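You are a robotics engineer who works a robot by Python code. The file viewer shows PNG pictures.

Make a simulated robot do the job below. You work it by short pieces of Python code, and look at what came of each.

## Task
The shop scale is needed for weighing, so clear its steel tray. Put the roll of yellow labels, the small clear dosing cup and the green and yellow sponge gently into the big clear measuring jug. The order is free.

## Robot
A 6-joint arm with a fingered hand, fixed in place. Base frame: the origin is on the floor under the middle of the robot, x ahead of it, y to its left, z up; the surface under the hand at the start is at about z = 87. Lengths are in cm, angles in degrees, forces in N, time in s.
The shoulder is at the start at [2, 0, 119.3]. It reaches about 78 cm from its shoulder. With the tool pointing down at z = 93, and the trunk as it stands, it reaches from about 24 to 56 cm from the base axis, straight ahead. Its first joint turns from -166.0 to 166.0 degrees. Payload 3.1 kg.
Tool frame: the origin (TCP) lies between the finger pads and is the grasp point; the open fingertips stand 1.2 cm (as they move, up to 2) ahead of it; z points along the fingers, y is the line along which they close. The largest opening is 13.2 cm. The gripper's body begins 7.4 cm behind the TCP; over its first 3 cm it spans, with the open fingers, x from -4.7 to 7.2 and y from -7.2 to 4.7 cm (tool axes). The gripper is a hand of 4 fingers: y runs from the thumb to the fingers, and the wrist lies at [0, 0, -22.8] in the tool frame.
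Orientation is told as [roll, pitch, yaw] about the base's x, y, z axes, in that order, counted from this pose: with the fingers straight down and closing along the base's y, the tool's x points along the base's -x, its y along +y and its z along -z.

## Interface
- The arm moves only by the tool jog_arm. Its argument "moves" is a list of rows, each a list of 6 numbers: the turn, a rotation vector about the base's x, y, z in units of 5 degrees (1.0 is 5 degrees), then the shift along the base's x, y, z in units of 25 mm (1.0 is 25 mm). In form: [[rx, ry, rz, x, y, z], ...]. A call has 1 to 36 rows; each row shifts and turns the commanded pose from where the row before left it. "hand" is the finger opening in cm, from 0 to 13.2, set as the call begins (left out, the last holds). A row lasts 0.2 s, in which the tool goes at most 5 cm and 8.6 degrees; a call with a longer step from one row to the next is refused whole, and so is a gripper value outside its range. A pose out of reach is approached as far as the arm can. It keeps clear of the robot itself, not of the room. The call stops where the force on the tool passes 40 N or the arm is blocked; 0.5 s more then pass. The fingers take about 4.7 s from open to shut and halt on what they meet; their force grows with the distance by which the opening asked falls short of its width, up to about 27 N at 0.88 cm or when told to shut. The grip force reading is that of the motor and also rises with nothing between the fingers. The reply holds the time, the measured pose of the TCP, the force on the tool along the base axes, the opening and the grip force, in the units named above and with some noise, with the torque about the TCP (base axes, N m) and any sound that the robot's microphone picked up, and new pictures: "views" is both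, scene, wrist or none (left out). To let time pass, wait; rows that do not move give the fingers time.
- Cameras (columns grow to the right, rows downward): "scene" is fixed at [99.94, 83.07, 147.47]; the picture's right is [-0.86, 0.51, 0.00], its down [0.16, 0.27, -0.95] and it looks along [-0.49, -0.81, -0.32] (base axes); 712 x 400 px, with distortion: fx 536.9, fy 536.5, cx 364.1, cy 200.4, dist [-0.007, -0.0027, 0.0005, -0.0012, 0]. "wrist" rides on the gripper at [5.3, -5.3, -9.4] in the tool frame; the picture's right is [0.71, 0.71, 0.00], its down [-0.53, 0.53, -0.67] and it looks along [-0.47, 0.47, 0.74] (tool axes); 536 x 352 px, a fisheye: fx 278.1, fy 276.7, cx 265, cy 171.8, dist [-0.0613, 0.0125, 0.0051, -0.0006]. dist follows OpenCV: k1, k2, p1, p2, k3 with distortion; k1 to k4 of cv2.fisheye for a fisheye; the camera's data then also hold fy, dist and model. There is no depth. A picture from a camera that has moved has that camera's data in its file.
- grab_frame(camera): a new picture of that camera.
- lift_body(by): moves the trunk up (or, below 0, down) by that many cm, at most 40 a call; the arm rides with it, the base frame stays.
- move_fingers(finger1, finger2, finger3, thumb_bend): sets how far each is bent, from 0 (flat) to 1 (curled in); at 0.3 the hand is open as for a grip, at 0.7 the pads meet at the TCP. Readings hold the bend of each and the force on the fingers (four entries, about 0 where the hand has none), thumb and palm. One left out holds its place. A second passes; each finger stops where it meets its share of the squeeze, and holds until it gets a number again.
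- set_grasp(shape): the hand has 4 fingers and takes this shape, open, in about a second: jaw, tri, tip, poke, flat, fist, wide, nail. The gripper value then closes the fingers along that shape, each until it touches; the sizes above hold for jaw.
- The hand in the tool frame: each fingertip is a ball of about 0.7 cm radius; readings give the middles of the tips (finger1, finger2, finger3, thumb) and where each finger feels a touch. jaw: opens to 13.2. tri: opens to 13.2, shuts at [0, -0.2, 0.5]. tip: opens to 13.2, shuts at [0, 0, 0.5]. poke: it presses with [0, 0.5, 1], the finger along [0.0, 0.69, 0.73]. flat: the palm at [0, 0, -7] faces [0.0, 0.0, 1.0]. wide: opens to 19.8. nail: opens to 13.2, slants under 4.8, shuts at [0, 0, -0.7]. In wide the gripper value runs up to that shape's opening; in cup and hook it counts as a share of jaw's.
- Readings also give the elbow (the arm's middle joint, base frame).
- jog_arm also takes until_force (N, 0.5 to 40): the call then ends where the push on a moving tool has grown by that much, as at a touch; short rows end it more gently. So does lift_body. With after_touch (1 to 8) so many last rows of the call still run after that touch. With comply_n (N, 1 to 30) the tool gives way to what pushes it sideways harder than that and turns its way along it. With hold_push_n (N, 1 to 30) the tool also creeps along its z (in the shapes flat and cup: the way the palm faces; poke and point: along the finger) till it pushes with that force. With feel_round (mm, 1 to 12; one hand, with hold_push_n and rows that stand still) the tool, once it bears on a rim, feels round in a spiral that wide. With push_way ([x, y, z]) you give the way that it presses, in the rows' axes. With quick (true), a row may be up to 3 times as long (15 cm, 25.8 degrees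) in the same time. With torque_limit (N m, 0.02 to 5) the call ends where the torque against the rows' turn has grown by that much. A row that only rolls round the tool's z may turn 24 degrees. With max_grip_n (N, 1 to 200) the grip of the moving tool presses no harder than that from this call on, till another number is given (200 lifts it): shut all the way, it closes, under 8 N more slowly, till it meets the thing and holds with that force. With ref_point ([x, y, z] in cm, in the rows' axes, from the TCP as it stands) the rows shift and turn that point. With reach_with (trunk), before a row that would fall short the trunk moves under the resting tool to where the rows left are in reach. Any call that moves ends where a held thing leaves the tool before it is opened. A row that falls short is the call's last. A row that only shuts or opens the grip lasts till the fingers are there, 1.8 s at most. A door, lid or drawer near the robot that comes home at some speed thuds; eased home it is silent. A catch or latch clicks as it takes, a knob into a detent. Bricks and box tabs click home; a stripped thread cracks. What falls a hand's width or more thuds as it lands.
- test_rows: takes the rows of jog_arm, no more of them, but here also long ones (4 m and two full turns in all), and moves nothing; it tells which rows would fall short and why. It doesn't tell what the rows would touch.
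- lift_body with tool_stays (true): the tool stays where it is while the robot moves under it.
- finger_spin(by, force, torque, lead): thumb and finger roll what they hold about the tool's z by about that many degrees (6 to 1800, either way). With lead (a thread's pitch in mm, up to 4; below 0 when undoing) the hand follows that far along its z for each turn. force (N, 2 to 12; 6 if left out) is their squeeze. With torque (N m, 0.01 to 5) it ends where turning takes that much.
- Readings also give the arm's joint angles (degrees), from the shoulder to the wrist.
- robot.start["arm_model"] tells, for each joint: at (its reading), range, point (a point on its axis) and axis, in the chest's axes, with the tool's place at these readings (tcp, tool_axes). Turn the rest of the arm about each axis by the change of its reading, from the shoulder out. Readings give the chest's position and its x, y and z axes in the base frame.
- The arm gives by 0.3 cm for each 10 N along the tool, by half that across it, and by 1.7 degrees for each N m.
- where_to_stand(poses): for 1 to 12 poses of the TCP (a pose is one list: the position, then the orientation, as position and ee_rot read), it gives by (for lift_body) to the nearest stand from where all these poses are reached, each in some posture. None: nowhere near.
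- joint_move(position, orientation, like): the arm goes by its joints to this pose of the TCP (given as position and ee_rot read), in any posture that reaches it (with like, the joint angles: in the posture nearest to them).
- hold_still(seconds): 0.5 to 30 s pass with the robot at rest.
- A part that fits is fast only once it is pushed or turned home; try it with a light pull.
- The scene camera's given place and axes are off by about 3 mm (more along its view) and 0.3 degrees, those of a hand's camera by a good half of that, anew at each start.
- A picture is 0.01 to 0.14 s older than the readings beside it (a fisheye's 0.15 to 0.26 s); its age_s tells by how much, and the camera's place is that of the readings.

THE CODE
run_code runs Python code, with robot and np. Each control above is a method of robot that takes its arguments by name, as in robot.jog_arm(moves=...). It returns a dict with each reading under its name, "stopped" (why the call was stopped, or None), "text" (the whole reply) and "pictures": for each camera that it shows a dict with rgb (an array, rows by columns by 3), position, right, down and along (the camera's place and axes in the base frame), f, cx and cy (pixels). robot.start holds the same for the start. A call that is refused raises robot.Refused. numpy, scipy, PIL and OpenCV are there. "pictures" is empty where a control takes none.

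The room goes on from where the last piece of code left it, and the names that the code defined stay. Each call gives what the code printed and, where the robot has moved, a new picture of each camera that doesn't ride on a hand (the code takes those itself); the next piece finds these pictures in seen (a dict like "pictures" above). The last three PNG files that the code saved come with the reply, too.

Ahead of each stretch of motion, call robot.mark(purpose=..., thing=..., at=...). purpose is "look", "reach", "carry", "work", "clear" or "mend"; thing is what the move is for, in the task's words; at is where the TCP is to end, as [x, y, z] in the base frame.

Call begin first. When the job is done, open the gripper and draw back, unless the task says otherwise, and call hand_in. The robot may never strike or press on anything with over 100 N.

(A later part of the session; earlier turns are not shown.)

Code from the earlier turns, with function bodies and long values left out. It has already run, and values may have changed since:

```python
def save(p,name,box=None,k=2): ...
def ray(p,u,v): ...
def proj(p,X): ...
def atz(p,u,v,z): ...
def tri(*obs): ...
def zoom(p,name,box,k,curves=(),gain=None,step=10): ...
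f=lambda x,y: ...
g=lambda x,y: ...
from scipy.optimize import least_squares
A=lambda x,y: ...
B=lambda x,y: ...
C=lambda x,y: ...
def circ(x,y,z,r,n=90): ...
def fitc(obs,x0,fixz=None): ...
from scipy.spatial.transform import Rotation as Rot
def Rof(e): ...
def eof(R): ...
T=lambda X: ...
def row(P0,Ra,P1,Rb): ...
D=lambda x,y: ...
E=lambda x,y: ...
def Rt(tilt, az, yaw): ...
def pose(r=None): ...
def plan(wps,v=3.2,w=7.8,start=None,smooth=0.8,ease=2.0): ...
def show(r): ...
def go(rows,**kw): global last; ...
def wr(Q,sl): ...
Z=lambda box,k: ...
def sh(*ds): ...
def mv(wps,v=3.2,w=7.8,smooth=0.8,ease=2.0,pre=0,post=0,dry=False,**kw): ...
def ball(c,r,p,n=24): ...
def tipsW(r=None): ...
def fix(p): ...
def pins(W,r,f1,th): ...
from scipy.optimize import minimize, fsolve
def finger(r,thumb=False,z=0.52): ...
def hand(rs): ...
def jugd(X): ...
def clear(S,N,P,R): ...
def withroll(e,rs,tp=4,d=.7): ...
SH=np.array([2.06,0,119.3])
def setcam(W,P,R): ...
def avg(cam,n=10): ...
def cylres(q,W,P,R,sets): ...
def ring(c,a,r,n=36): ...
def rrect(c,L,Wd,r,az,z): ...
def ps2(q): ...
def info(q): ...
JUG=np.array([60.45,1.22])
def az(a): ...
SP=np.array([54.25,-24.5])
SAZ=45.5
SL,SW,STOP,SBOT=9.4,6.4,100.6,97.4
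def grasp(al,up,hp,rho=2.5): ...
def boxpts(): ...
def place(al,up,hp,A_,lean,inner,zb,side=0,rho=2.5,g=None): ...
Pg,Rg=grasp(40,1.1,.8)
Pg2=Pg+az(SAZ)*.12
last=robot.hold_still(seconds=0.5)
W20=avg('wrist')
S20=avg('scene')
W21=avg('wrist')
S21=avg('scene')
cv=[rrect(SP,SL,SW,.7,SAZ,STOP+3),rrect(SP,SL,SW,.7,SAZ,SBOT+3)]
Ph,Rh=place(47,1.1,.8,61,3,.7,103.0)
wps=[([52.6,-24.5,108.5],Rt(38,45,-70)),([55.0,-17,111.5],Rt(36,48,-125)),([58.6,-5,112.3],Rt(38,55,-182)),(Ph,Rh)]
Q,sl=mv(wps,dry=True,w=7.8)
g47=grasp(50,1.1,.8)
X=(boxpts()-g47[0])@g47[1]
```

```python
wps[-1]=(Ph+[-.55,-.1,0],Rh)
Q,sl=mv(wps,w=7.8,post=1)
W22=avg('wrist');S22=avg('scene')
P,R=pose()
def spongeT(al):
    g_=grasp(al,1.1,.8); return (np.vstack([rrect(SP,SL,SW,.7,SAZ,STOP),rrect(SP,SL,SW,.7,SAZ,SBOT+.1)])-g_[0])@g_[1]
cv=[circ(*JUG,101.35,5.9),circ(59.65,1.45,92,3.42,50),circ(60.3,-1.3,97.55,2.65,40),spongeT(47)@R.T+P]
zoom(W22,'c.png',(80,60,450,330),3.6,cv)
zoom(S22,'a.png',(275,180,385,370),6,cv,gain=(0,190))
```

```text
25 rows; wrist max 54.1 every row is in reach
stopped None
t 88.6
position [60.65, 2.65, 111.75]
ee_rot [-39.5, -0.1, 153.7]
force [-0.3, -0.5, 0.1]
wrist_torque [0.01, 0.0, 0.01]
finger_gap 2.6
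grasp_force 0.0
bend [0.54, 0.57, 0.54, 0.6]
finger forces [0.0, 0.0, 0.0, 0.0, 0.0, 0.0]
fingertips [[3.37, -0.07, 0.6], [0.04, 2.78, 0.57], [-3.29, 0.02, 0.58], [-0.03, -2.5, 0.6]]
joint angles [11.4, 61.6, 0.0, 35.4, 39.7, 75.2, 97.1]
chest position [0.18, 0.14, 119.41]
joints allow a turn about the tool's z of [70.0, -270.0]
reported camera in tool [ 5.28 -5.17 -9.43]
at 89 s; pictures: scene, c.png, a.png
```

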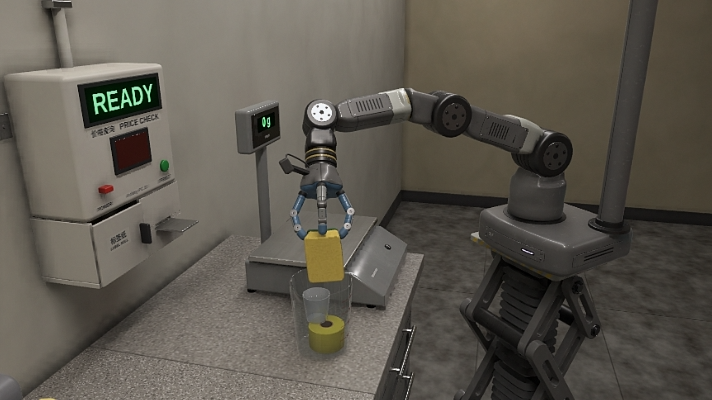

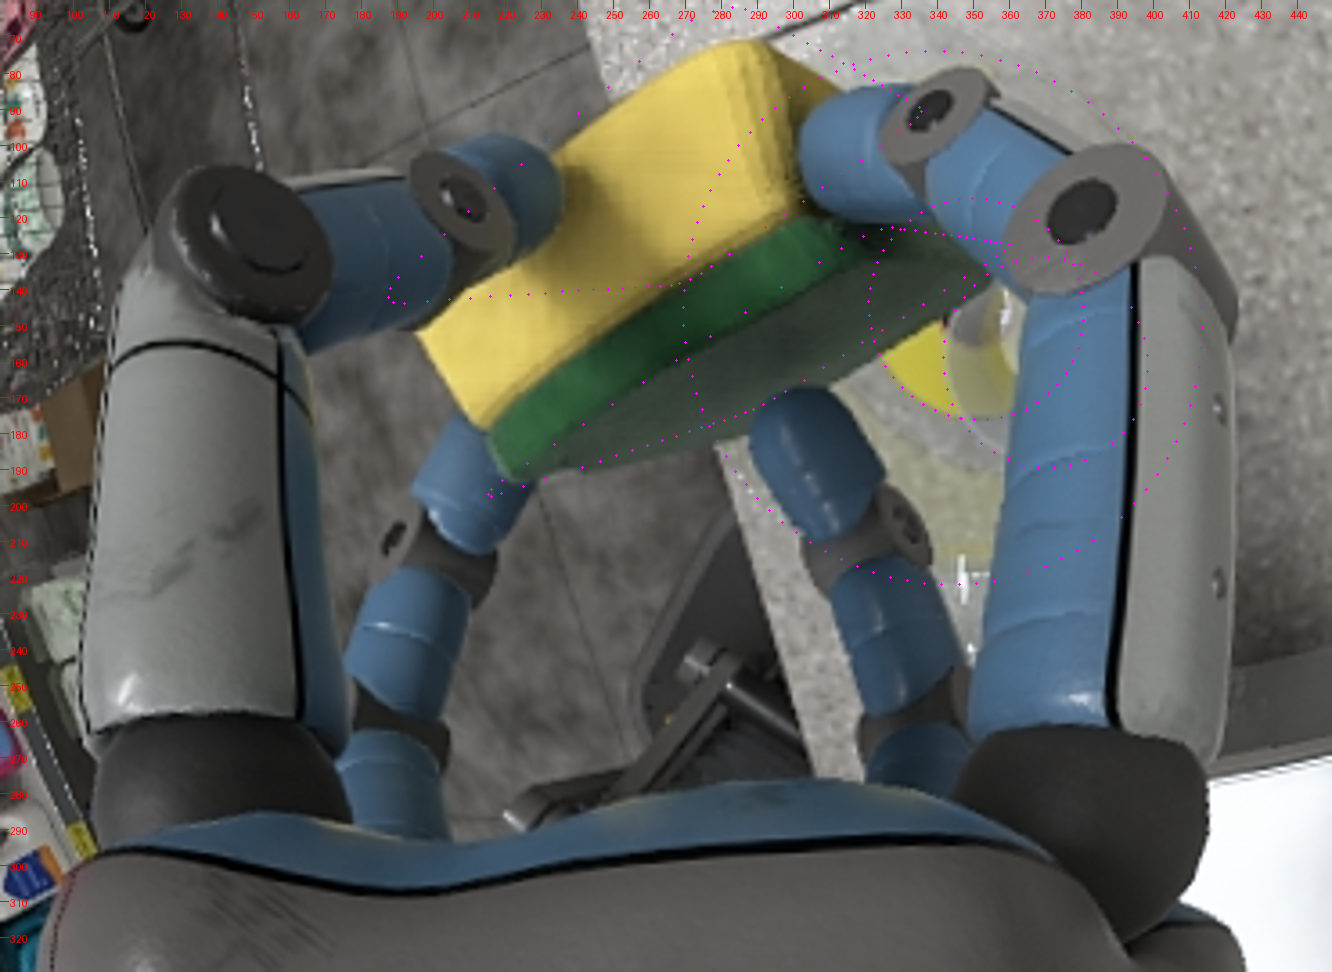

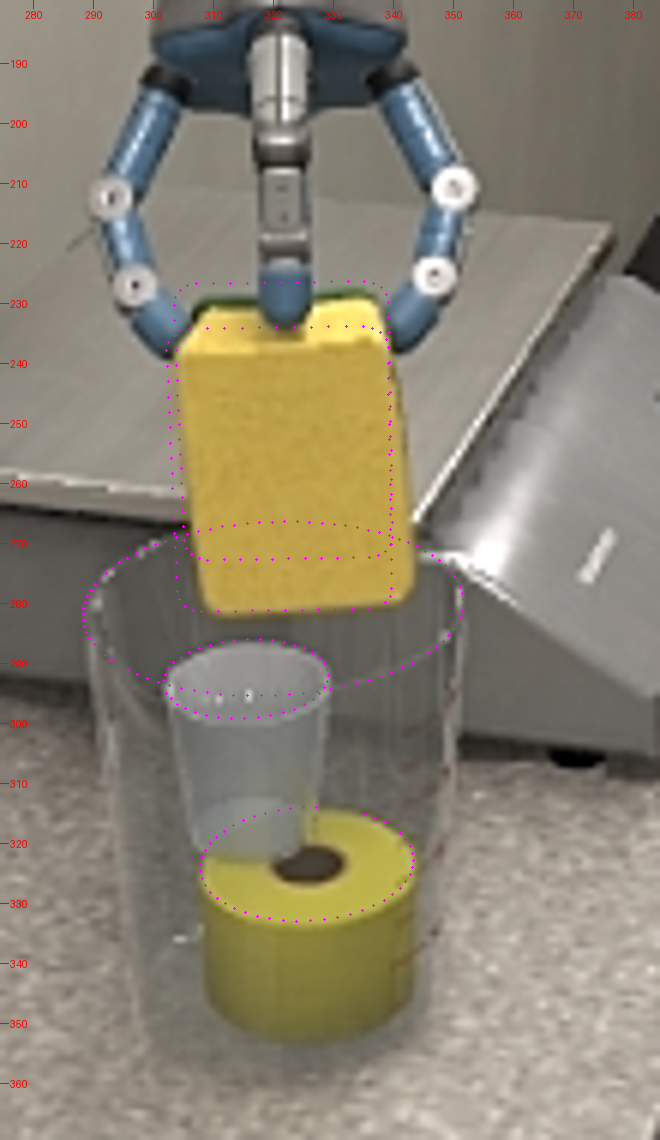

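```python
F=Z((275,180),6);G=Z((80,60),3.6)
# sponge frame: u down from the held end, h from the green face, v to the scene's right; origin at the middle of the green top edge
def frame(q):
    B_=np.stack([[0,0,-1.],az(62),az(152)],1); return q[:3],Rot.from_rotvec(q[3:6],degrees=True).as_matrix()@B_
def res(q):
    o,M=frame(q);L,Wd,Tk=q[6:9];out=[]
    pt=lambda u,h,v:o+M@np.array([u,h,v])
    for X,px in [(pt(0,Tk,-Wd/2),(172,352)),(pt(0,Tk,Wd/2),(394,345)),(pt(L,Tk,-Wd/2),(200,619)),(pt(L,Tk,Wd/2),(416,603)),(pt(0,0,0),(285,291))]:
        out+=list((proj(S22,X)[0]-F(*px))*1.0)
    t=np.linspace(-1,1,400)
    for (u,h),pxs,wt in [((L,0),[(990,285),(885,352),(800,398),(735,437)],.6),((0,0),[(560,440),(650,380),(800,285)],.15)]:
        c=proj(W22,np.array([pt(u,h,v*Wd/2) for v in t]))
        out+=[wt*np.linalg.norm(c-G(*px),axis=1).min() for px in pxs]
    out+=[(L-9.1)*3,(Wd-6.2)*3,(Tk-3.1)*8,q[5]*.1]
    return out
r=least_squares(res,[60.4,2.1,112,0,0,0,9.1,6.2,3.1]); o,M=frame(r.x); print(r.x.round(2),np.round(r.fun,1)); print(M.round(3))
L,Wd,Tk=r.x[6:9]
XS=np.array([o+M@np.array([u,h,v]) for u in np.linspace(0,L,10) for h in (0,Tk) for v in np.linspace(-Wd/2,Wd/2,7)])
print('bottom',XS[-14:].mean(0))
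spT=(XS-P)@R; MT=R.T@M
S,N=hand([3.45,2.78,3.45,2.5]); S=np.vstack([S,np.c_[spT,np.zeros(len(spT))]]);N=N+['sp']*len(spT)
So,No=hand([4.1,2.78,4.1,2.5])
CUPJ=np.array([60.3,-1.25])
def cupd(P,R):
    X=S[:,:3]@R.T+P; rr=np.linalg.norm(X[:,:2]-CUPJ,axis=1)-np.interp(X[:,2],[92,97.2,97.55],[2,2.5,2.65])
    return (np.where(X[:,2]>97.55,np.hypot(np.maximum(rr,0),X[:,2]-97.55),rr)-S[:,3]).min()
def ps3(q,zb):
    R_=Rot.from_rotvec(q[2:5],degrees=True).as_matrix()@R
    return np.array([q[0],q[1],zb-(spT@R_.T)[:,2].min()]),R_
sol={}
for zb in (97.3,95,93,92.5):
    def c3(q):
        P_,R_=ps3(q,zb); d,_=clear(S,N,P_,R_); u=R_@MT[:,0]
        return -min(d[-len(spT):].min(),cupd(P_,R_))+3*max(0,.3-d[:-len(spT)].min())+5*max(0,np.linalg.norm(P_-22.8*R_[:,2]-SH)-54.1)+.02*abs(np.degrees((R_@MT[:,2])[2]))+.1*max(0,np.degrees(np.arccos(-u[2]))-5)
    b=min((minimize(c3,np.array([61.2,2.7,0,0,0])+np.random.randn(5)*[.2,.2,2,2,4],method='Nelder-Mead') for _ in range(5)),key=lambda r:r.fun)
    P_,R_=ps3(b.x,zb); sol[zb]=(P_,R_); h=R_@MT[:,1]
    print(zb,b.x.round(2),P_.round(2),'A',np.degrees(np.arctan2(h[1],h[0])).round(1),'u',(R_@MT[:,0]).round(3),clear(S,N,P_,R_)[1],'cup',cupd(P_,R_).round(2),'open',clear(So,No,P_,R_)[0].min().round(2))
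```

```text
[ 60.32   2.48 112.08  -3.9    5.85  -1.98   9.08   6.43   3.14] [-0.1  0.1 -0.2 -0.8  0.3 -0.4 -0.2  0.2  0.4  0.8  0.2  0.4  0.2  0.2
  0.2  0.1  0.2 -0.1  0.7  0.3 -0.2]
[[-0.103  0.494 -0.863]
 [-0.066  0.863  0.502]
 [-0.992 -0.109  0.056]]
bottom [ 60.15836949   3.23210596 102.89576224]
97.3 [61.51  2.49  1.12 -4.45 -2.48] [ 61.51   2.49 106.23] A 57.4 u [-0.028 -0.044 -0.999] {'f1': 4.2, 'f2': 3.42, 'f3': 4.05, 'f4': 5.75, 'pa': 7.19, 'br': 9, 'ca': 9, 'sp': 0.35} cup 0.39 open 3.42
95 [61.29  2.51  0.2  -3.73  5.18] [ 61.29   2.51 103.99] A 65.1 u [-0.032 -0.069 -0.997] {'f1': 2.17, 'f2': 1.5, 'f3': 2.25, 'f4': 3.66, 'pa': 5.15, 'br': 9, 'ca': 9, 'sp': 0.45} cup 0.45 open 1.5
93 [61.42  2.29  0.73 -2.45  2.93] [ 61.42   2.29 102.06] A 63.0 u [-0.057 -0.058 -0.997] {'f1': 0.73, 'f2': 0.3, 'f3': 1.22, 'f4': 2.19, 'pa': 3.27, 'br': 9, 'ca': 9, 'sp': 0.4} cup 0.4 open 0.27
92.5 [61.55  2.34 -0.43 -0.7  -2.39] [ 61.55   2.34 101.67] A 57.7 u [-0.094 -0.069 -0.993] {'f1': 0.44, 'f2': 0.3, 'f3': 1.0, 'f4': 1.77, 'pa': 3.08, 'br': 9, 'ca': 9, 'sp': 0.33} cup 0.33 open 0.03
at 89 s; pictures: none, as the robot has not moved
```

```python
Rq=Rot.from_rotvec([.6,-2.8,3.0],degrees=True).as_matrix()@R
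for p in ([61.1,2.5,110.3],[61.35,2.5,107.5],[61.35,2.5,105],[61.4,2.35,102]):
    p=np.array(p); d,o_=clear(S,N,p,Rq); print(p,o_,cupd(p,Rq).round(2),np.linalg.norm(p-22.8*Rq[:,2]-SH).round(2)); assert d.min()>.15
mv([([61.35,2.55,107.8],Rq),([61.35,2.55,105.0],Rq)],v=1.1,w=2,ease=2,post=1)
W23=avg('wrist');S23=avg('scene')
P,R=pose();print(clear(S,N,P,R)[1],cupd(P,R))
cv=[circ(*JUG,101.35,5.9),circ(59.65,1.45,92,3.42,50),circ(60.3,-1.3,97.55,2.65,40),spT[-14:]@R.T+P]
zoom(W23,'c.png',(80,30,480,330),3.3,cv)
zoom(S23,'a.png',(275,220,375,370),7,cv,gain=(0,190))
```

```text
[ 61.1   2.5 110.3] {'f1': 8.14, 'f2': 7.05, 'f3': 7.92, 'f4': 9, 'pa': 9, 'br': 9, 'ca': 9, 'sp': 0.68} 3.97 54.25
[ 61.35   2.5  107.5 ] {'f1': 5.36, 'f2': 4.61, 'f3': 5.29, 'f4': 6.94, 'pa': 8.64, 'br': 9, 'ca': 9, 'sp': 0.57} 1.2 54.14
[ 61.35   2.5  105.  ] {'f1': 3.0, 'f2': 2.39, 'f3': 3.06, 'f4': 4.57, 'pa': 6.15, 'br': 9, 'ca': 9, 'sp': 0.4} 0.36 53.96
[ 61.4    2.35 102.  ] {'f1': 0.74, 'f2': 0.3, 'f3': 1.12, 'f4': 2.12, 'pa': 3.2, 'br': 9, 'ca': 9, 'sp': 0.36} 0.47 53.96
10 rows; wrist max 54.1 every row is in reach
stopped None
t 91.5
position [61.24, 2.44, 105.0]
ee_rot [-41.2, 2.2, 156.5]
force [0.5, -0.4, 0.2]
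wrist_torque [-0.04, -0.02, 0.0]
finger_gap 2.6
grasp_force 0.1
bend [0.54, 0.57, 0.54, 0.6]
finger forces [0.1, 0.0, 0.1, 0.1, 0.0, 0.0]
fingertips [[3.37, -0.07, 0.6], [0.04, 2.78, 0.57], [-3.29, 0.02, 0.58], [-0.03, -2.5, 0.6]]
joint angles [12.0, 67.9, 0.0, 38.1, 43.4, 68.8, 86.1]
chest position [0.19, 0.14, 119.41]
joints allow a turn about the tool's z of [80.0, -260.0]
reported camera in tool [ 5.4  -5.36 -9.54]
{'f1': 3.05, 'f2': 2.35, 'f3': 3.05, 'f4': 4.61, 'pa': 6.16, 'br': 9, 'ca': 9, 'sp': 0.43} 0.25052578101078016
at 92 s; pictures: scene, c.png, a.png
```

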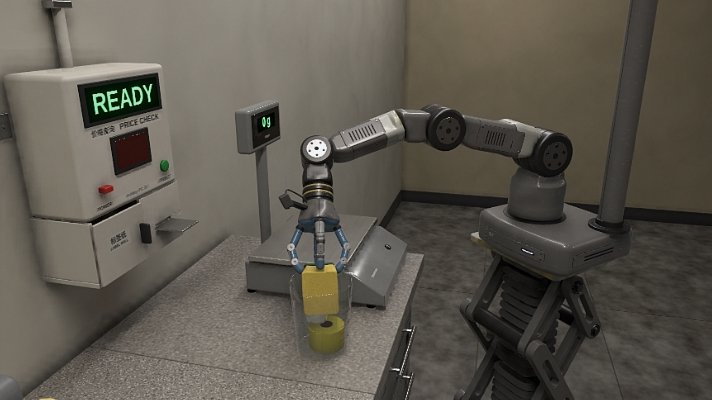

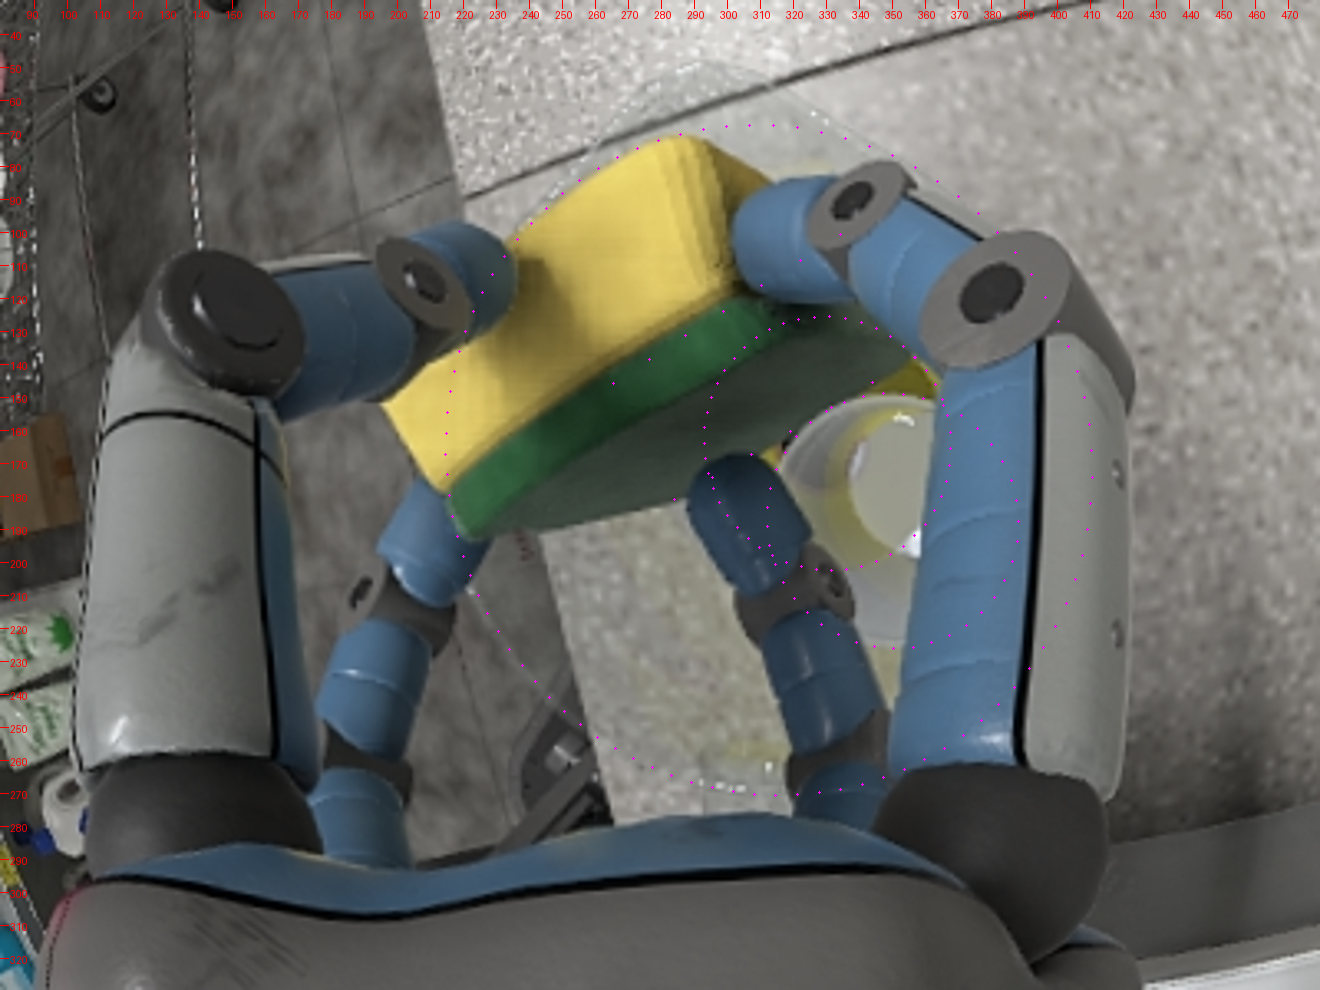

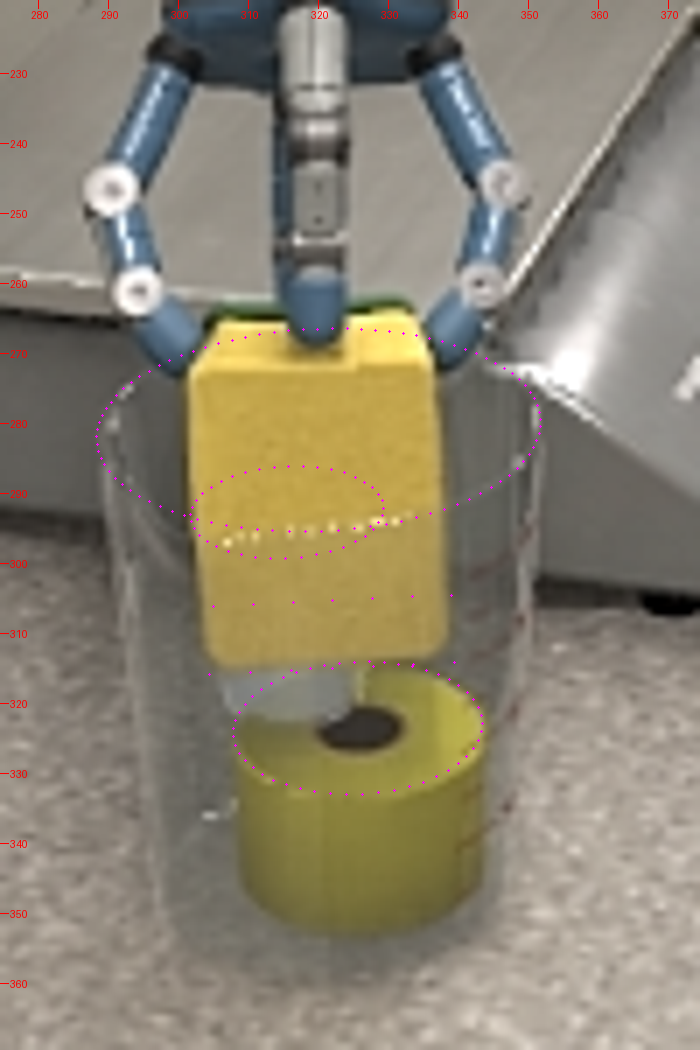

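```python
Rq2=Rot.from_rotvec(az(155)*1.5,degrees=True).as_matrix()@Rq
p=np.array([61.35,2.5,101.75]); d,o_=clear(S,N,p,Rq2)
print(Rq2[:,2],o_,cupd(p,Rq2).round(2),np.linalg.norm(p-22.8*Rq2[:,2]-SH).round(2),(spT@Rq2.T+p)[:,2].min(),clear(So,No,p,Rq2)[1]); assert d.min()>.15
mv([(p+[.05,.1,0],Rq2)],v=.6,w=1,ease=2,post=1,until_force=3)
W24=avg('wrist');S24=avg('scene')
P,R=pose();print(clear(S,N,P,R)[1],cupd(P,R))
cv=[circ(*JUG,101.35,5.9),circ(59.65,1.45,92,3.42,50),circ(60.3,-1.3,97.55,2.65,40),spT[-14:]@R.T+P]
zoom(W24,'c.png',(80,30,480,330),3.3,cv)
zoom(S24,'a.png',(275,220,375,370),7,cv,gain=(0,190))
```

```text
[ 0.27894602  0.57565059 -0.76864525] {'f1': 0.64, 'f2': 0.35, 'f3': 0.88, 'f4': 1.82, 'pa': 3.12, 'br': 9, 'ca': 9, 'sp': 0.35} 0.47 53.99 92.65981320358884 {'f1': 0.2, 'f2': 0.35, 'f3': 0.51, 'f4': 1.82, 'pa': 3.12, 'br': 9, 'ca': 9}
9 rows; wrist max 54.0 every row is in reach
stopped None
t 94.2
position [61.24, 2.4, 101.75]
ee_rot [-39.5, 2.4, 156.7]
force [0.7, 0.5, 0.8]
wrist_torque [-0.02, 0.01, 0.0]
finger_gap 2.6
grasp_force 0.9
bend [0.54, 0.56, 0.54, 0.6]
finger forces [0.0, 0.6, 0.1, 0.1, 0.1, 0.0]
fingertips [[3.37, -0.07, 0.6], [0.0, 2.92, 0.61], [-3.29, 0.02, 0.58], [-0.03, -2.5, 0.6]]
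joint angles [11.4, 70.5, 0.0, 39.0, 42.6, 65.6, 84.5]
chest position [0.18, 0.15, 119.41]
touch [None, [0.03, 5.48, -4.38], None, None]
joints allow a turn about the tool's z of [80.0, -250.0]
reported camera in tool [ 5.36 -5.28 -9.36]
{'f1': 0.73, 'f2': 0.26, 'f3': 0.84, 'f4': 1.92, 'pa': 3.17, 'br': 9, 'ca': 9, 'sp': 0.43} 0.30122259849980626
at 94 s; pictures: scene, c.png, a.png
```

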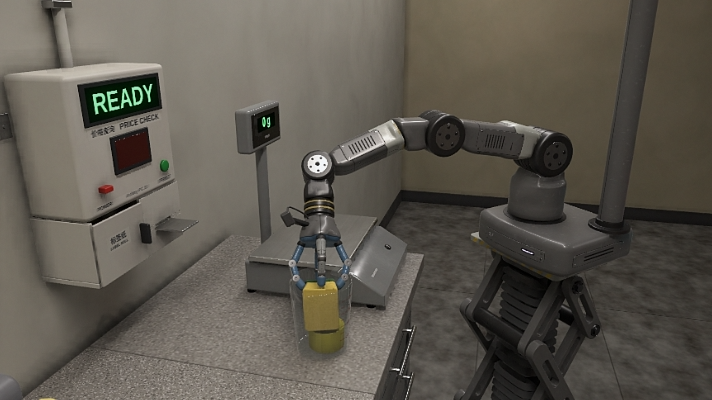

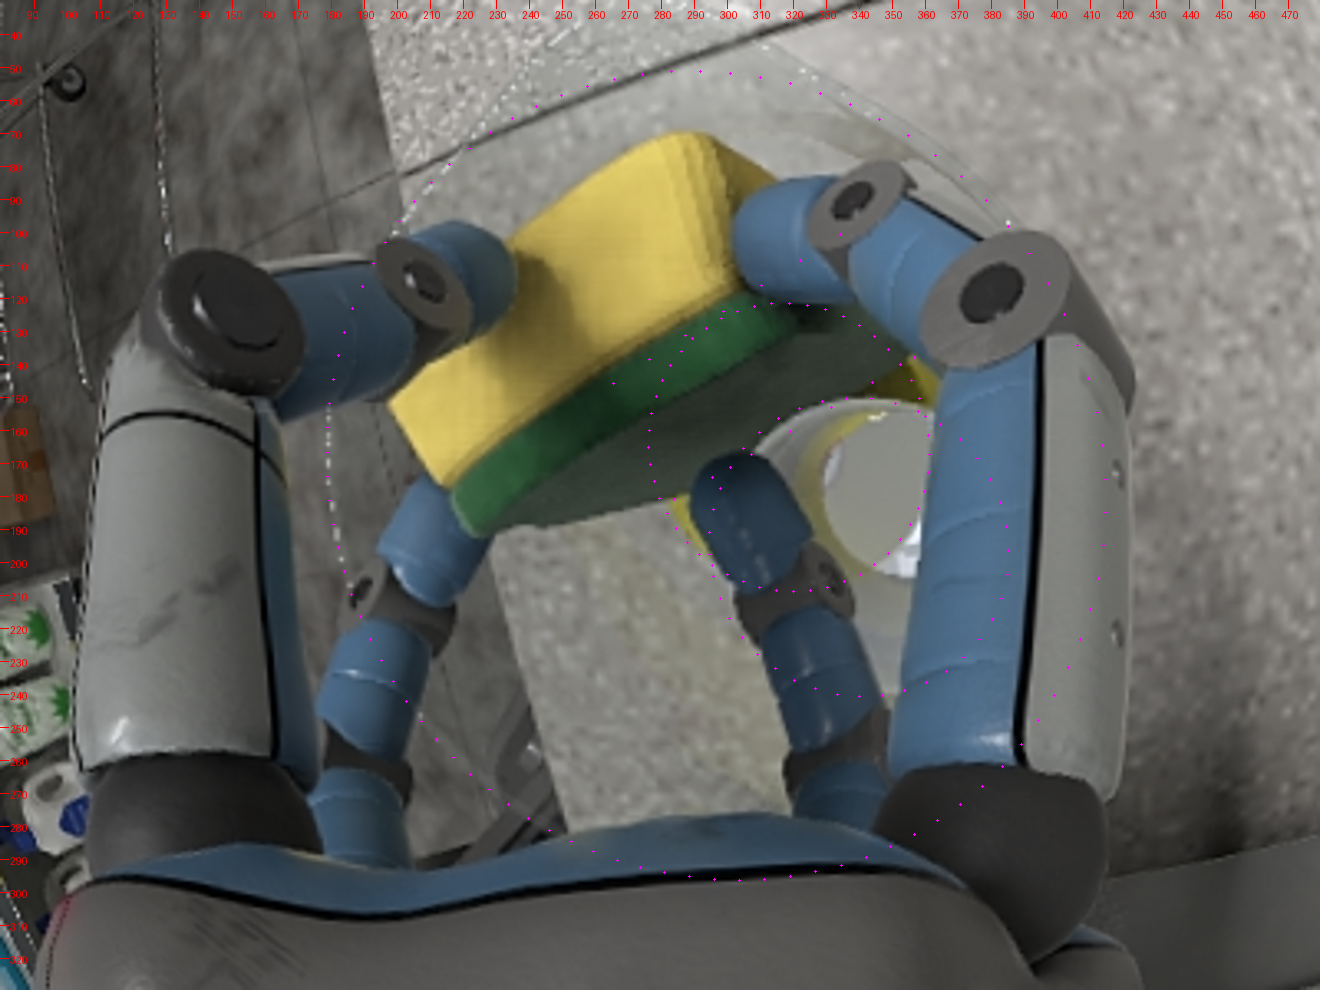

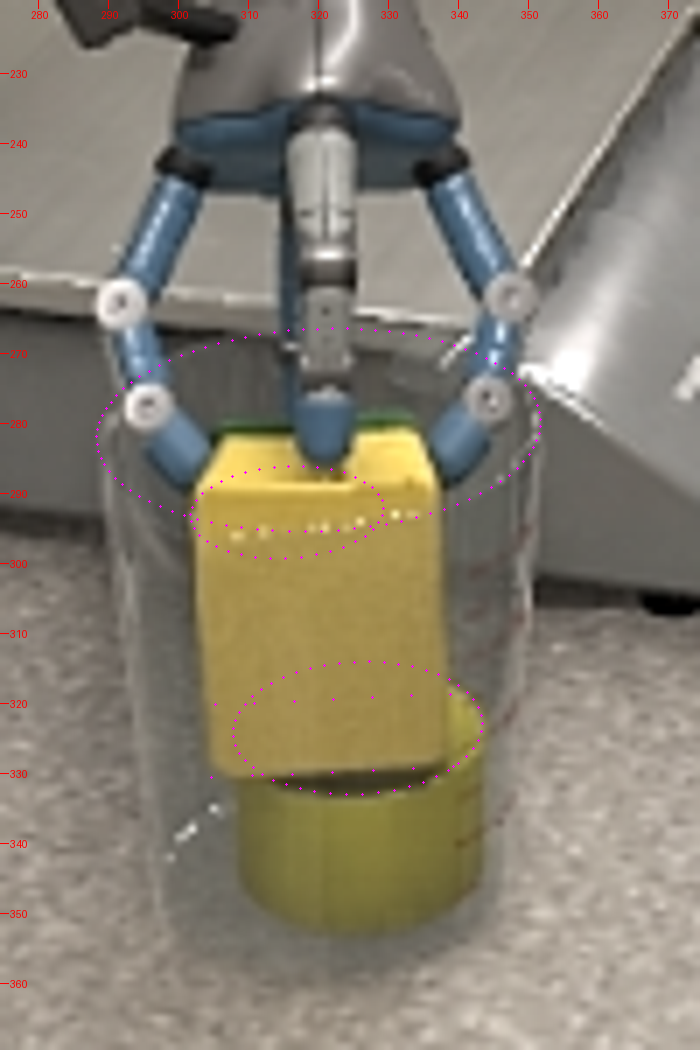

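```python
robot.mark(purpose='clear',thing='green and yellow sponge',at=[52,-6,115])
last=robot.move_fingers(finger1=0.485,finger3=0.485); show(last)
W25=avg('wrist');S25=avg('scene')
zoom(W25,'c.png',(80,30,480,330),3.3,cv[:3])
zoom(S25,'a.png',(275,220,375,370),7,cv[:2],gain=(0,190))
```

```text
stopped None
t 95.5
position [61.24, 2.37, 101.75]
ee_rot [-39.5, 2.4, 156.7]
force [-0.2, 0.0, 0.2]
wrist_torque [0.01, -0.02, 0.02]
finger_gap 3.44
grasp_force 0.3
bend [0.48, 0.57, 0.48, 0.6]
finger forces [0.1, 0.1, 0.1, 0.1, 0.1, 0.1]
fingertips [[4.36, 0.02, 0.63], [0.02, 2.88, 0.54], [-4.22, 0.05, 0.67], [-0.03, -2.5, 0.6]]
joint angles [11.5, 70.5, 0.0, 39.0, 42.6, 65.6, 84.5]
chest position [0.19, 0.14, 119.41]
mean force [0.03, 0.36, 0.03]
reported camera in tool [ 5.36 -5.28 -9.36]
at 95 s; pictures: scene, c.png, a.png
```

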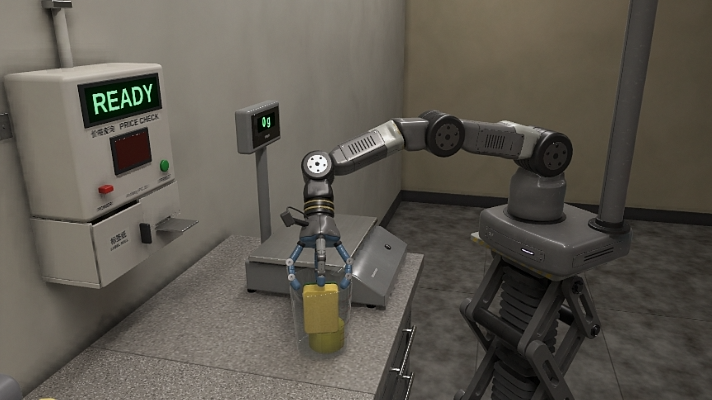

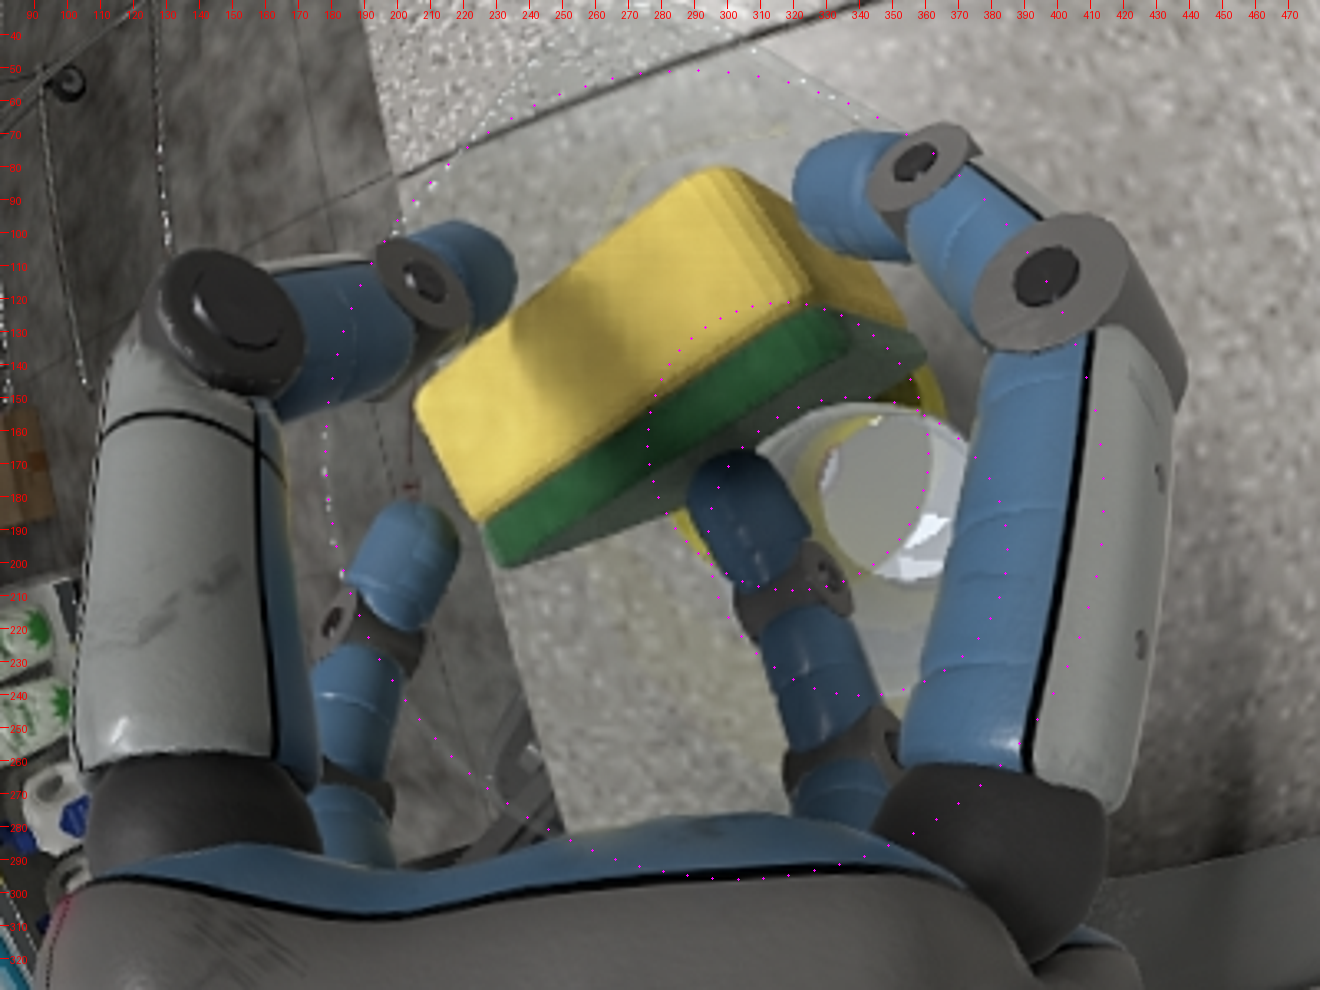

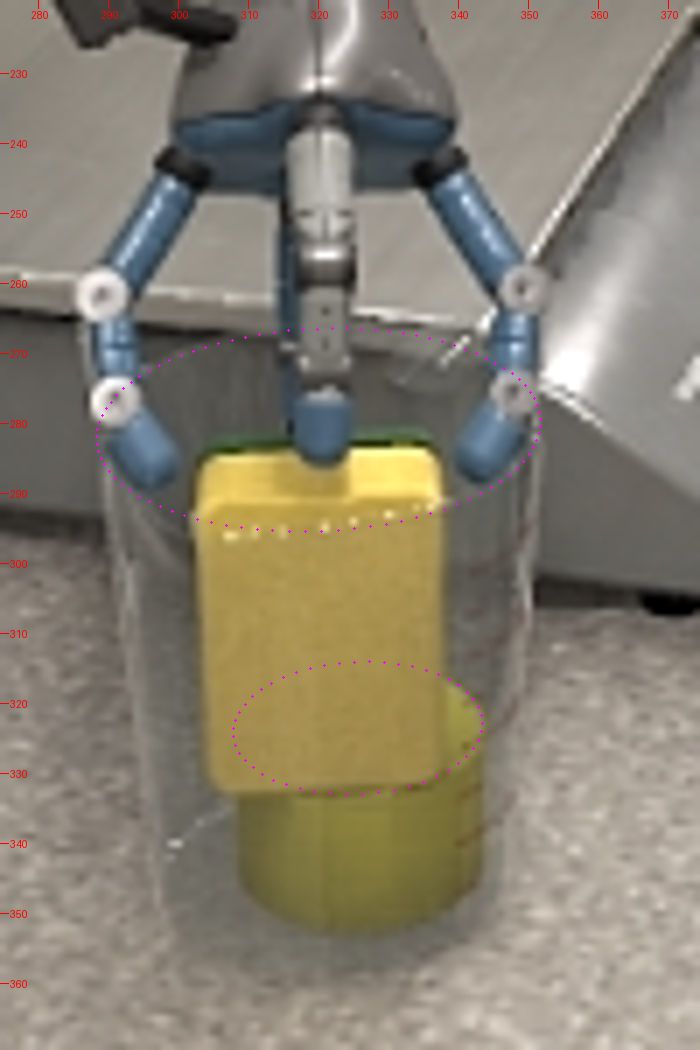

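```python
mv([([61.3,2.5,107.3],Rq2)],v=1.6,ease=2)
mv([([53,-5,116],Rt(30,62,157))],v=1.6,hand=13.2,post=6)
if last['finger_gap']<12.8:
    last=robot.hold_still(seconds=1.0); show(last)
W26=avg('wrist');S26=avg('scene',16)
zoom(W26,'c.png',(120,0,440,240),4)
zoom(S26,'a.png',(275,255,365,370),10,[circ(*JUG,101.4,5.85),circ(*JUG,87.2,4.9)],gain=(30,190))
zoom(S26,'b.png',(220,95,440,390),4)
```

```text
6 rows; wrist max 54.2 every row is in reach
stopped None
t 97.1
position [61.02, 2.34, 107.31]
ee_rot [-39.5, 2.4, 156.7]
force [-0.1, 0.1, -0.4]
wrist_torque [0.0, 0.03, -0.04]
finger_gap 3.44
grasp_force 0.1
bend [0.48, 0.57, 0.48, 0.6]
finger forces [0.0, 0.0, 0.1, 0.0, 0.1, 0.0]
fingertips [[4.36, 0.02, 0.63], [-0.03, 2.88, 0.56], [-4.22, 0.05, 0.67], [-0.03, -2.5, 0.6]]
joint angles [11.5, 65.5, 0.0, 37.0, 40.7, 70.9, 89.5]
chest position [0.18, 0.14, 119.41]
joints allow a turn about the tool's z of [80.0, -260.0]
17 rows; wrist max 54.2 every row is in reach
stopped None
t 100.5
position [52.84, -5.17, 115.99]
ee_rot [-29.8, 2.9, 156.4]
force [0.0, 0.3, -0.3]
wrist_torque [0.0, 0.0, 0.0]
finger_gap 13.18
grasp_force 0.0
bend [0.3, 0.3, 0.3, 0.3]
finger forces [0.0, 0.1, 0.0, 0.1, 0.1, 0.0]
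fingertips [[7.3, 0.05, 0.48], [-0.02, 7.25, 0.4], [-7.32, 0.02, 0.56], [0.06, -7.29, 0.56]]
joint angles [18.6, 41.0, 0.0, 60.0, 30.5, 75.4, 87.4]
chest position [0.15, 0.12, 119.41]
mean force [0.08, -0.1, -0.16]
joints allow a turn about the tool's z of [80.0, -260.0]
reported camera in tool [ 5.43 -5.37 -9.49]
at 101 s; pictures: scene, c.png, a.png, b.png
```

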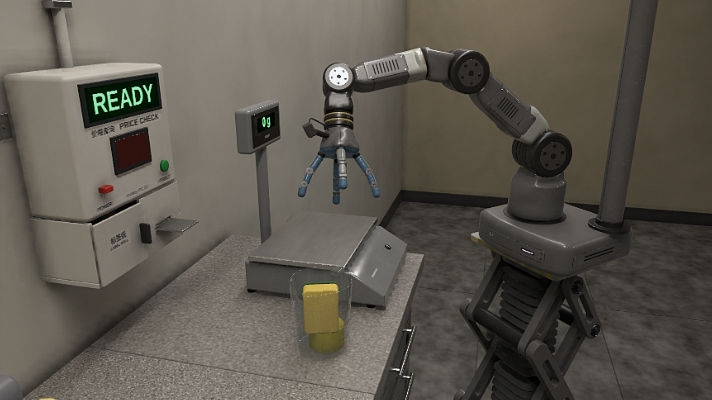

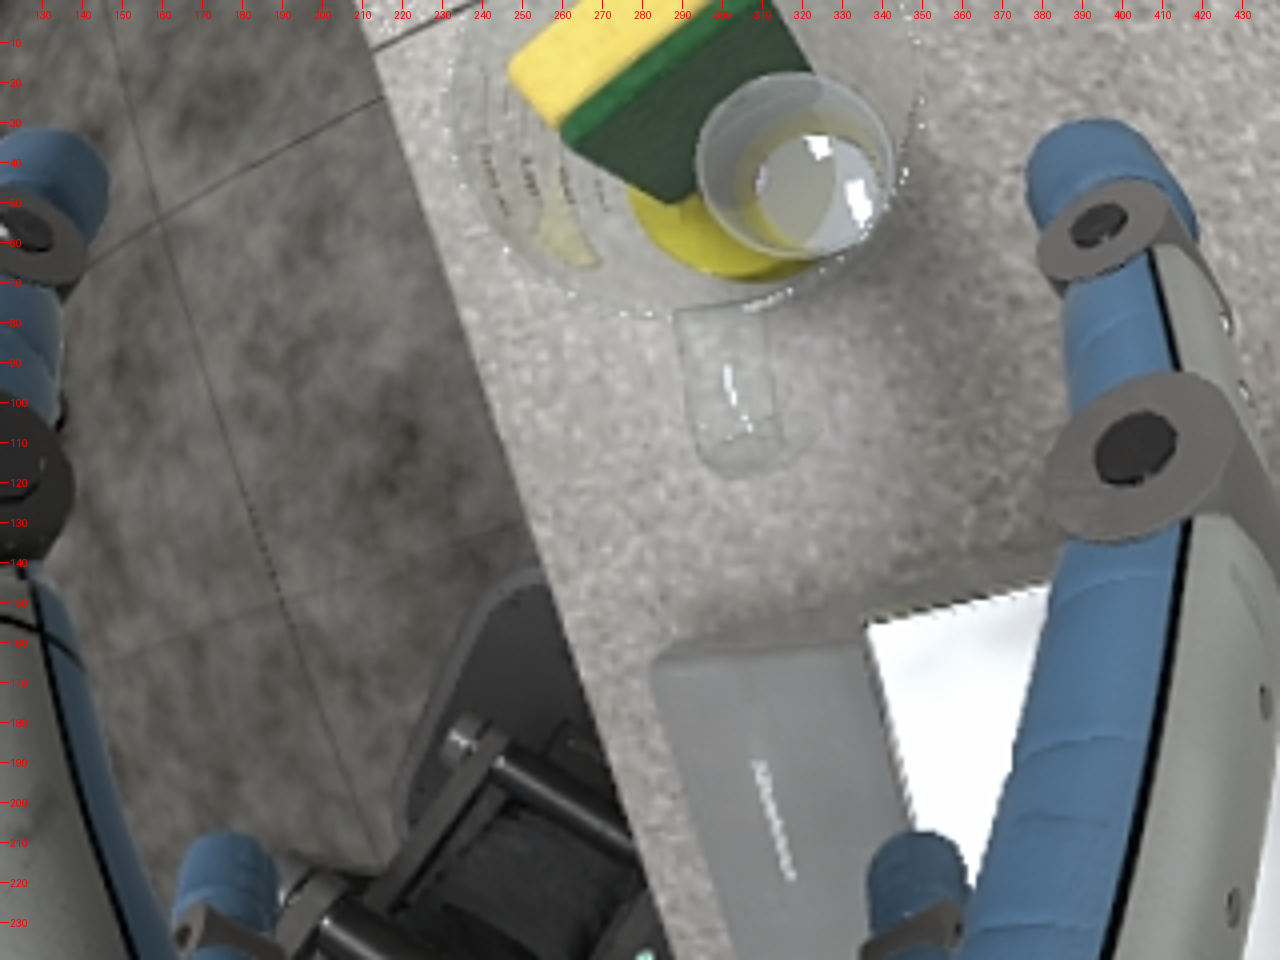

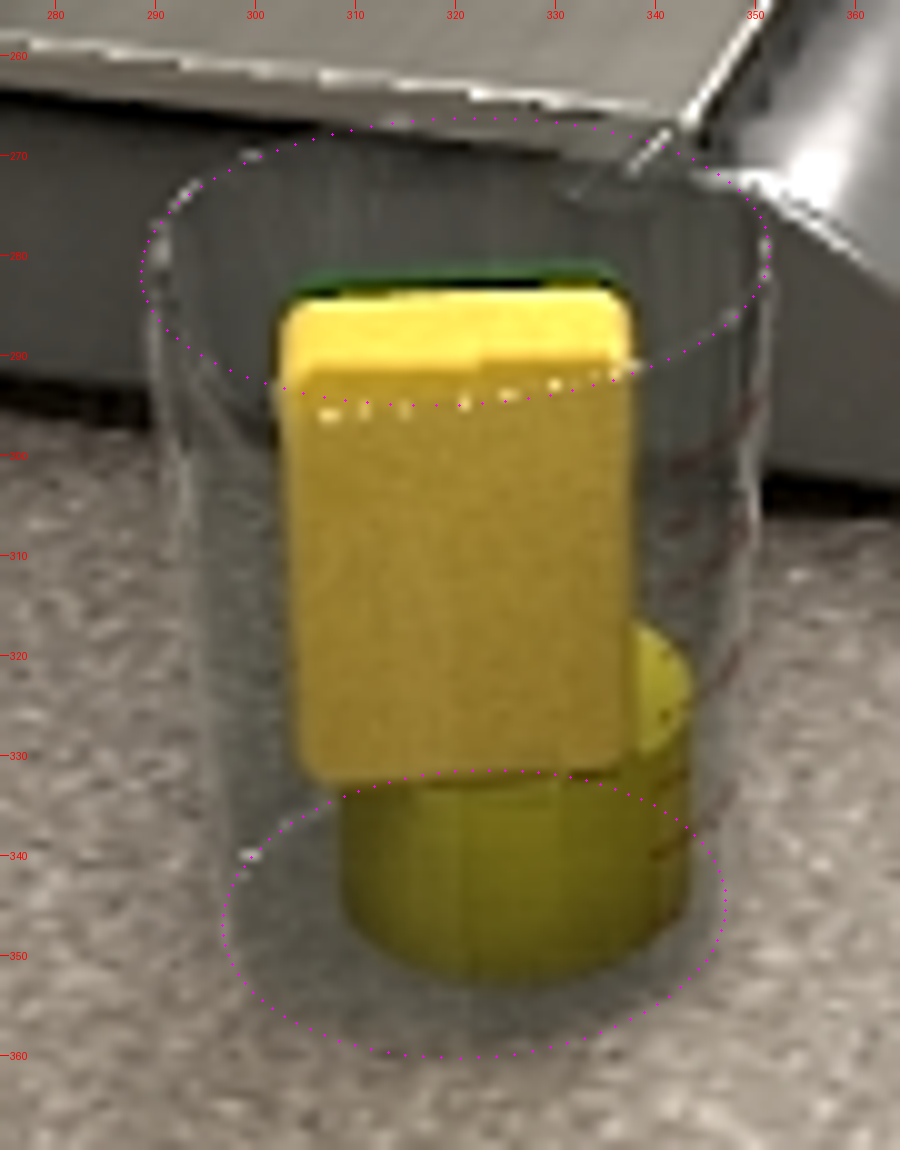

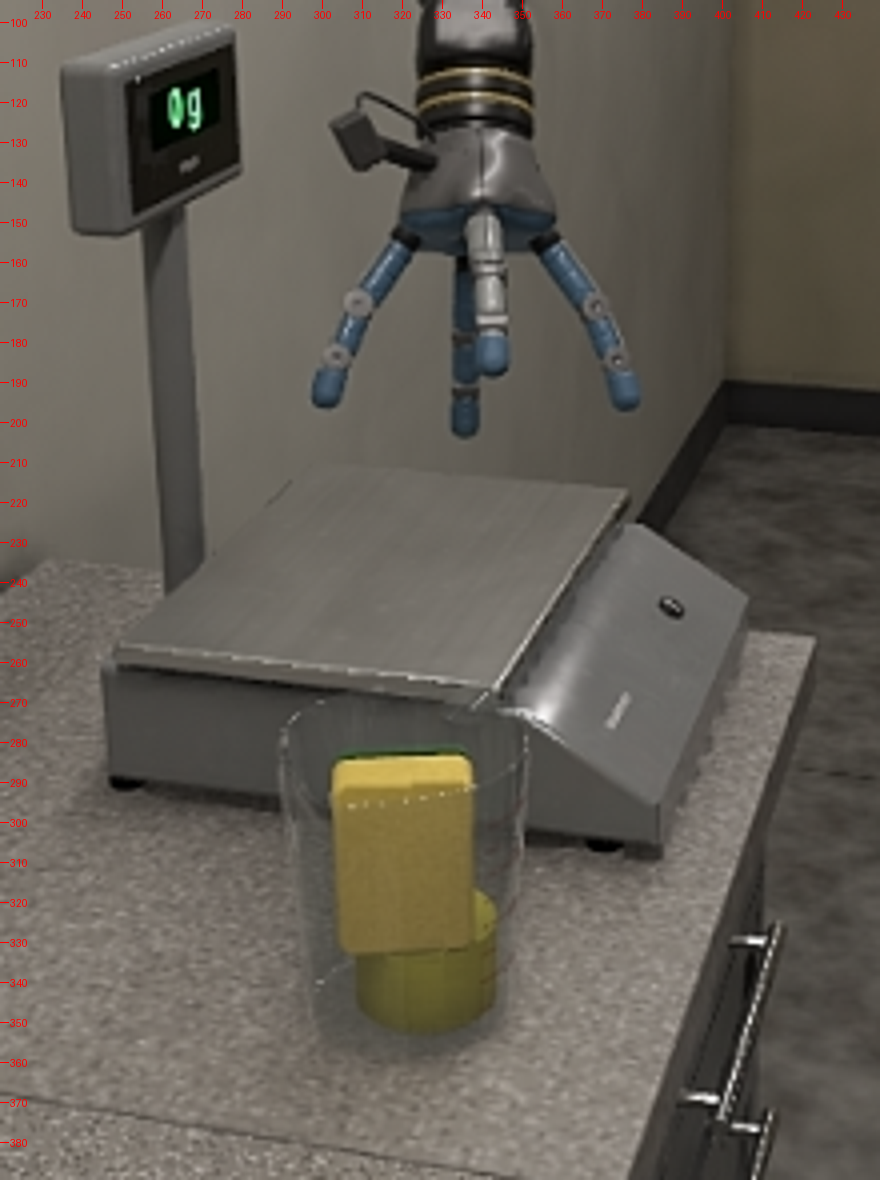

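Request:
hand_in()

```text
Handed in.
```

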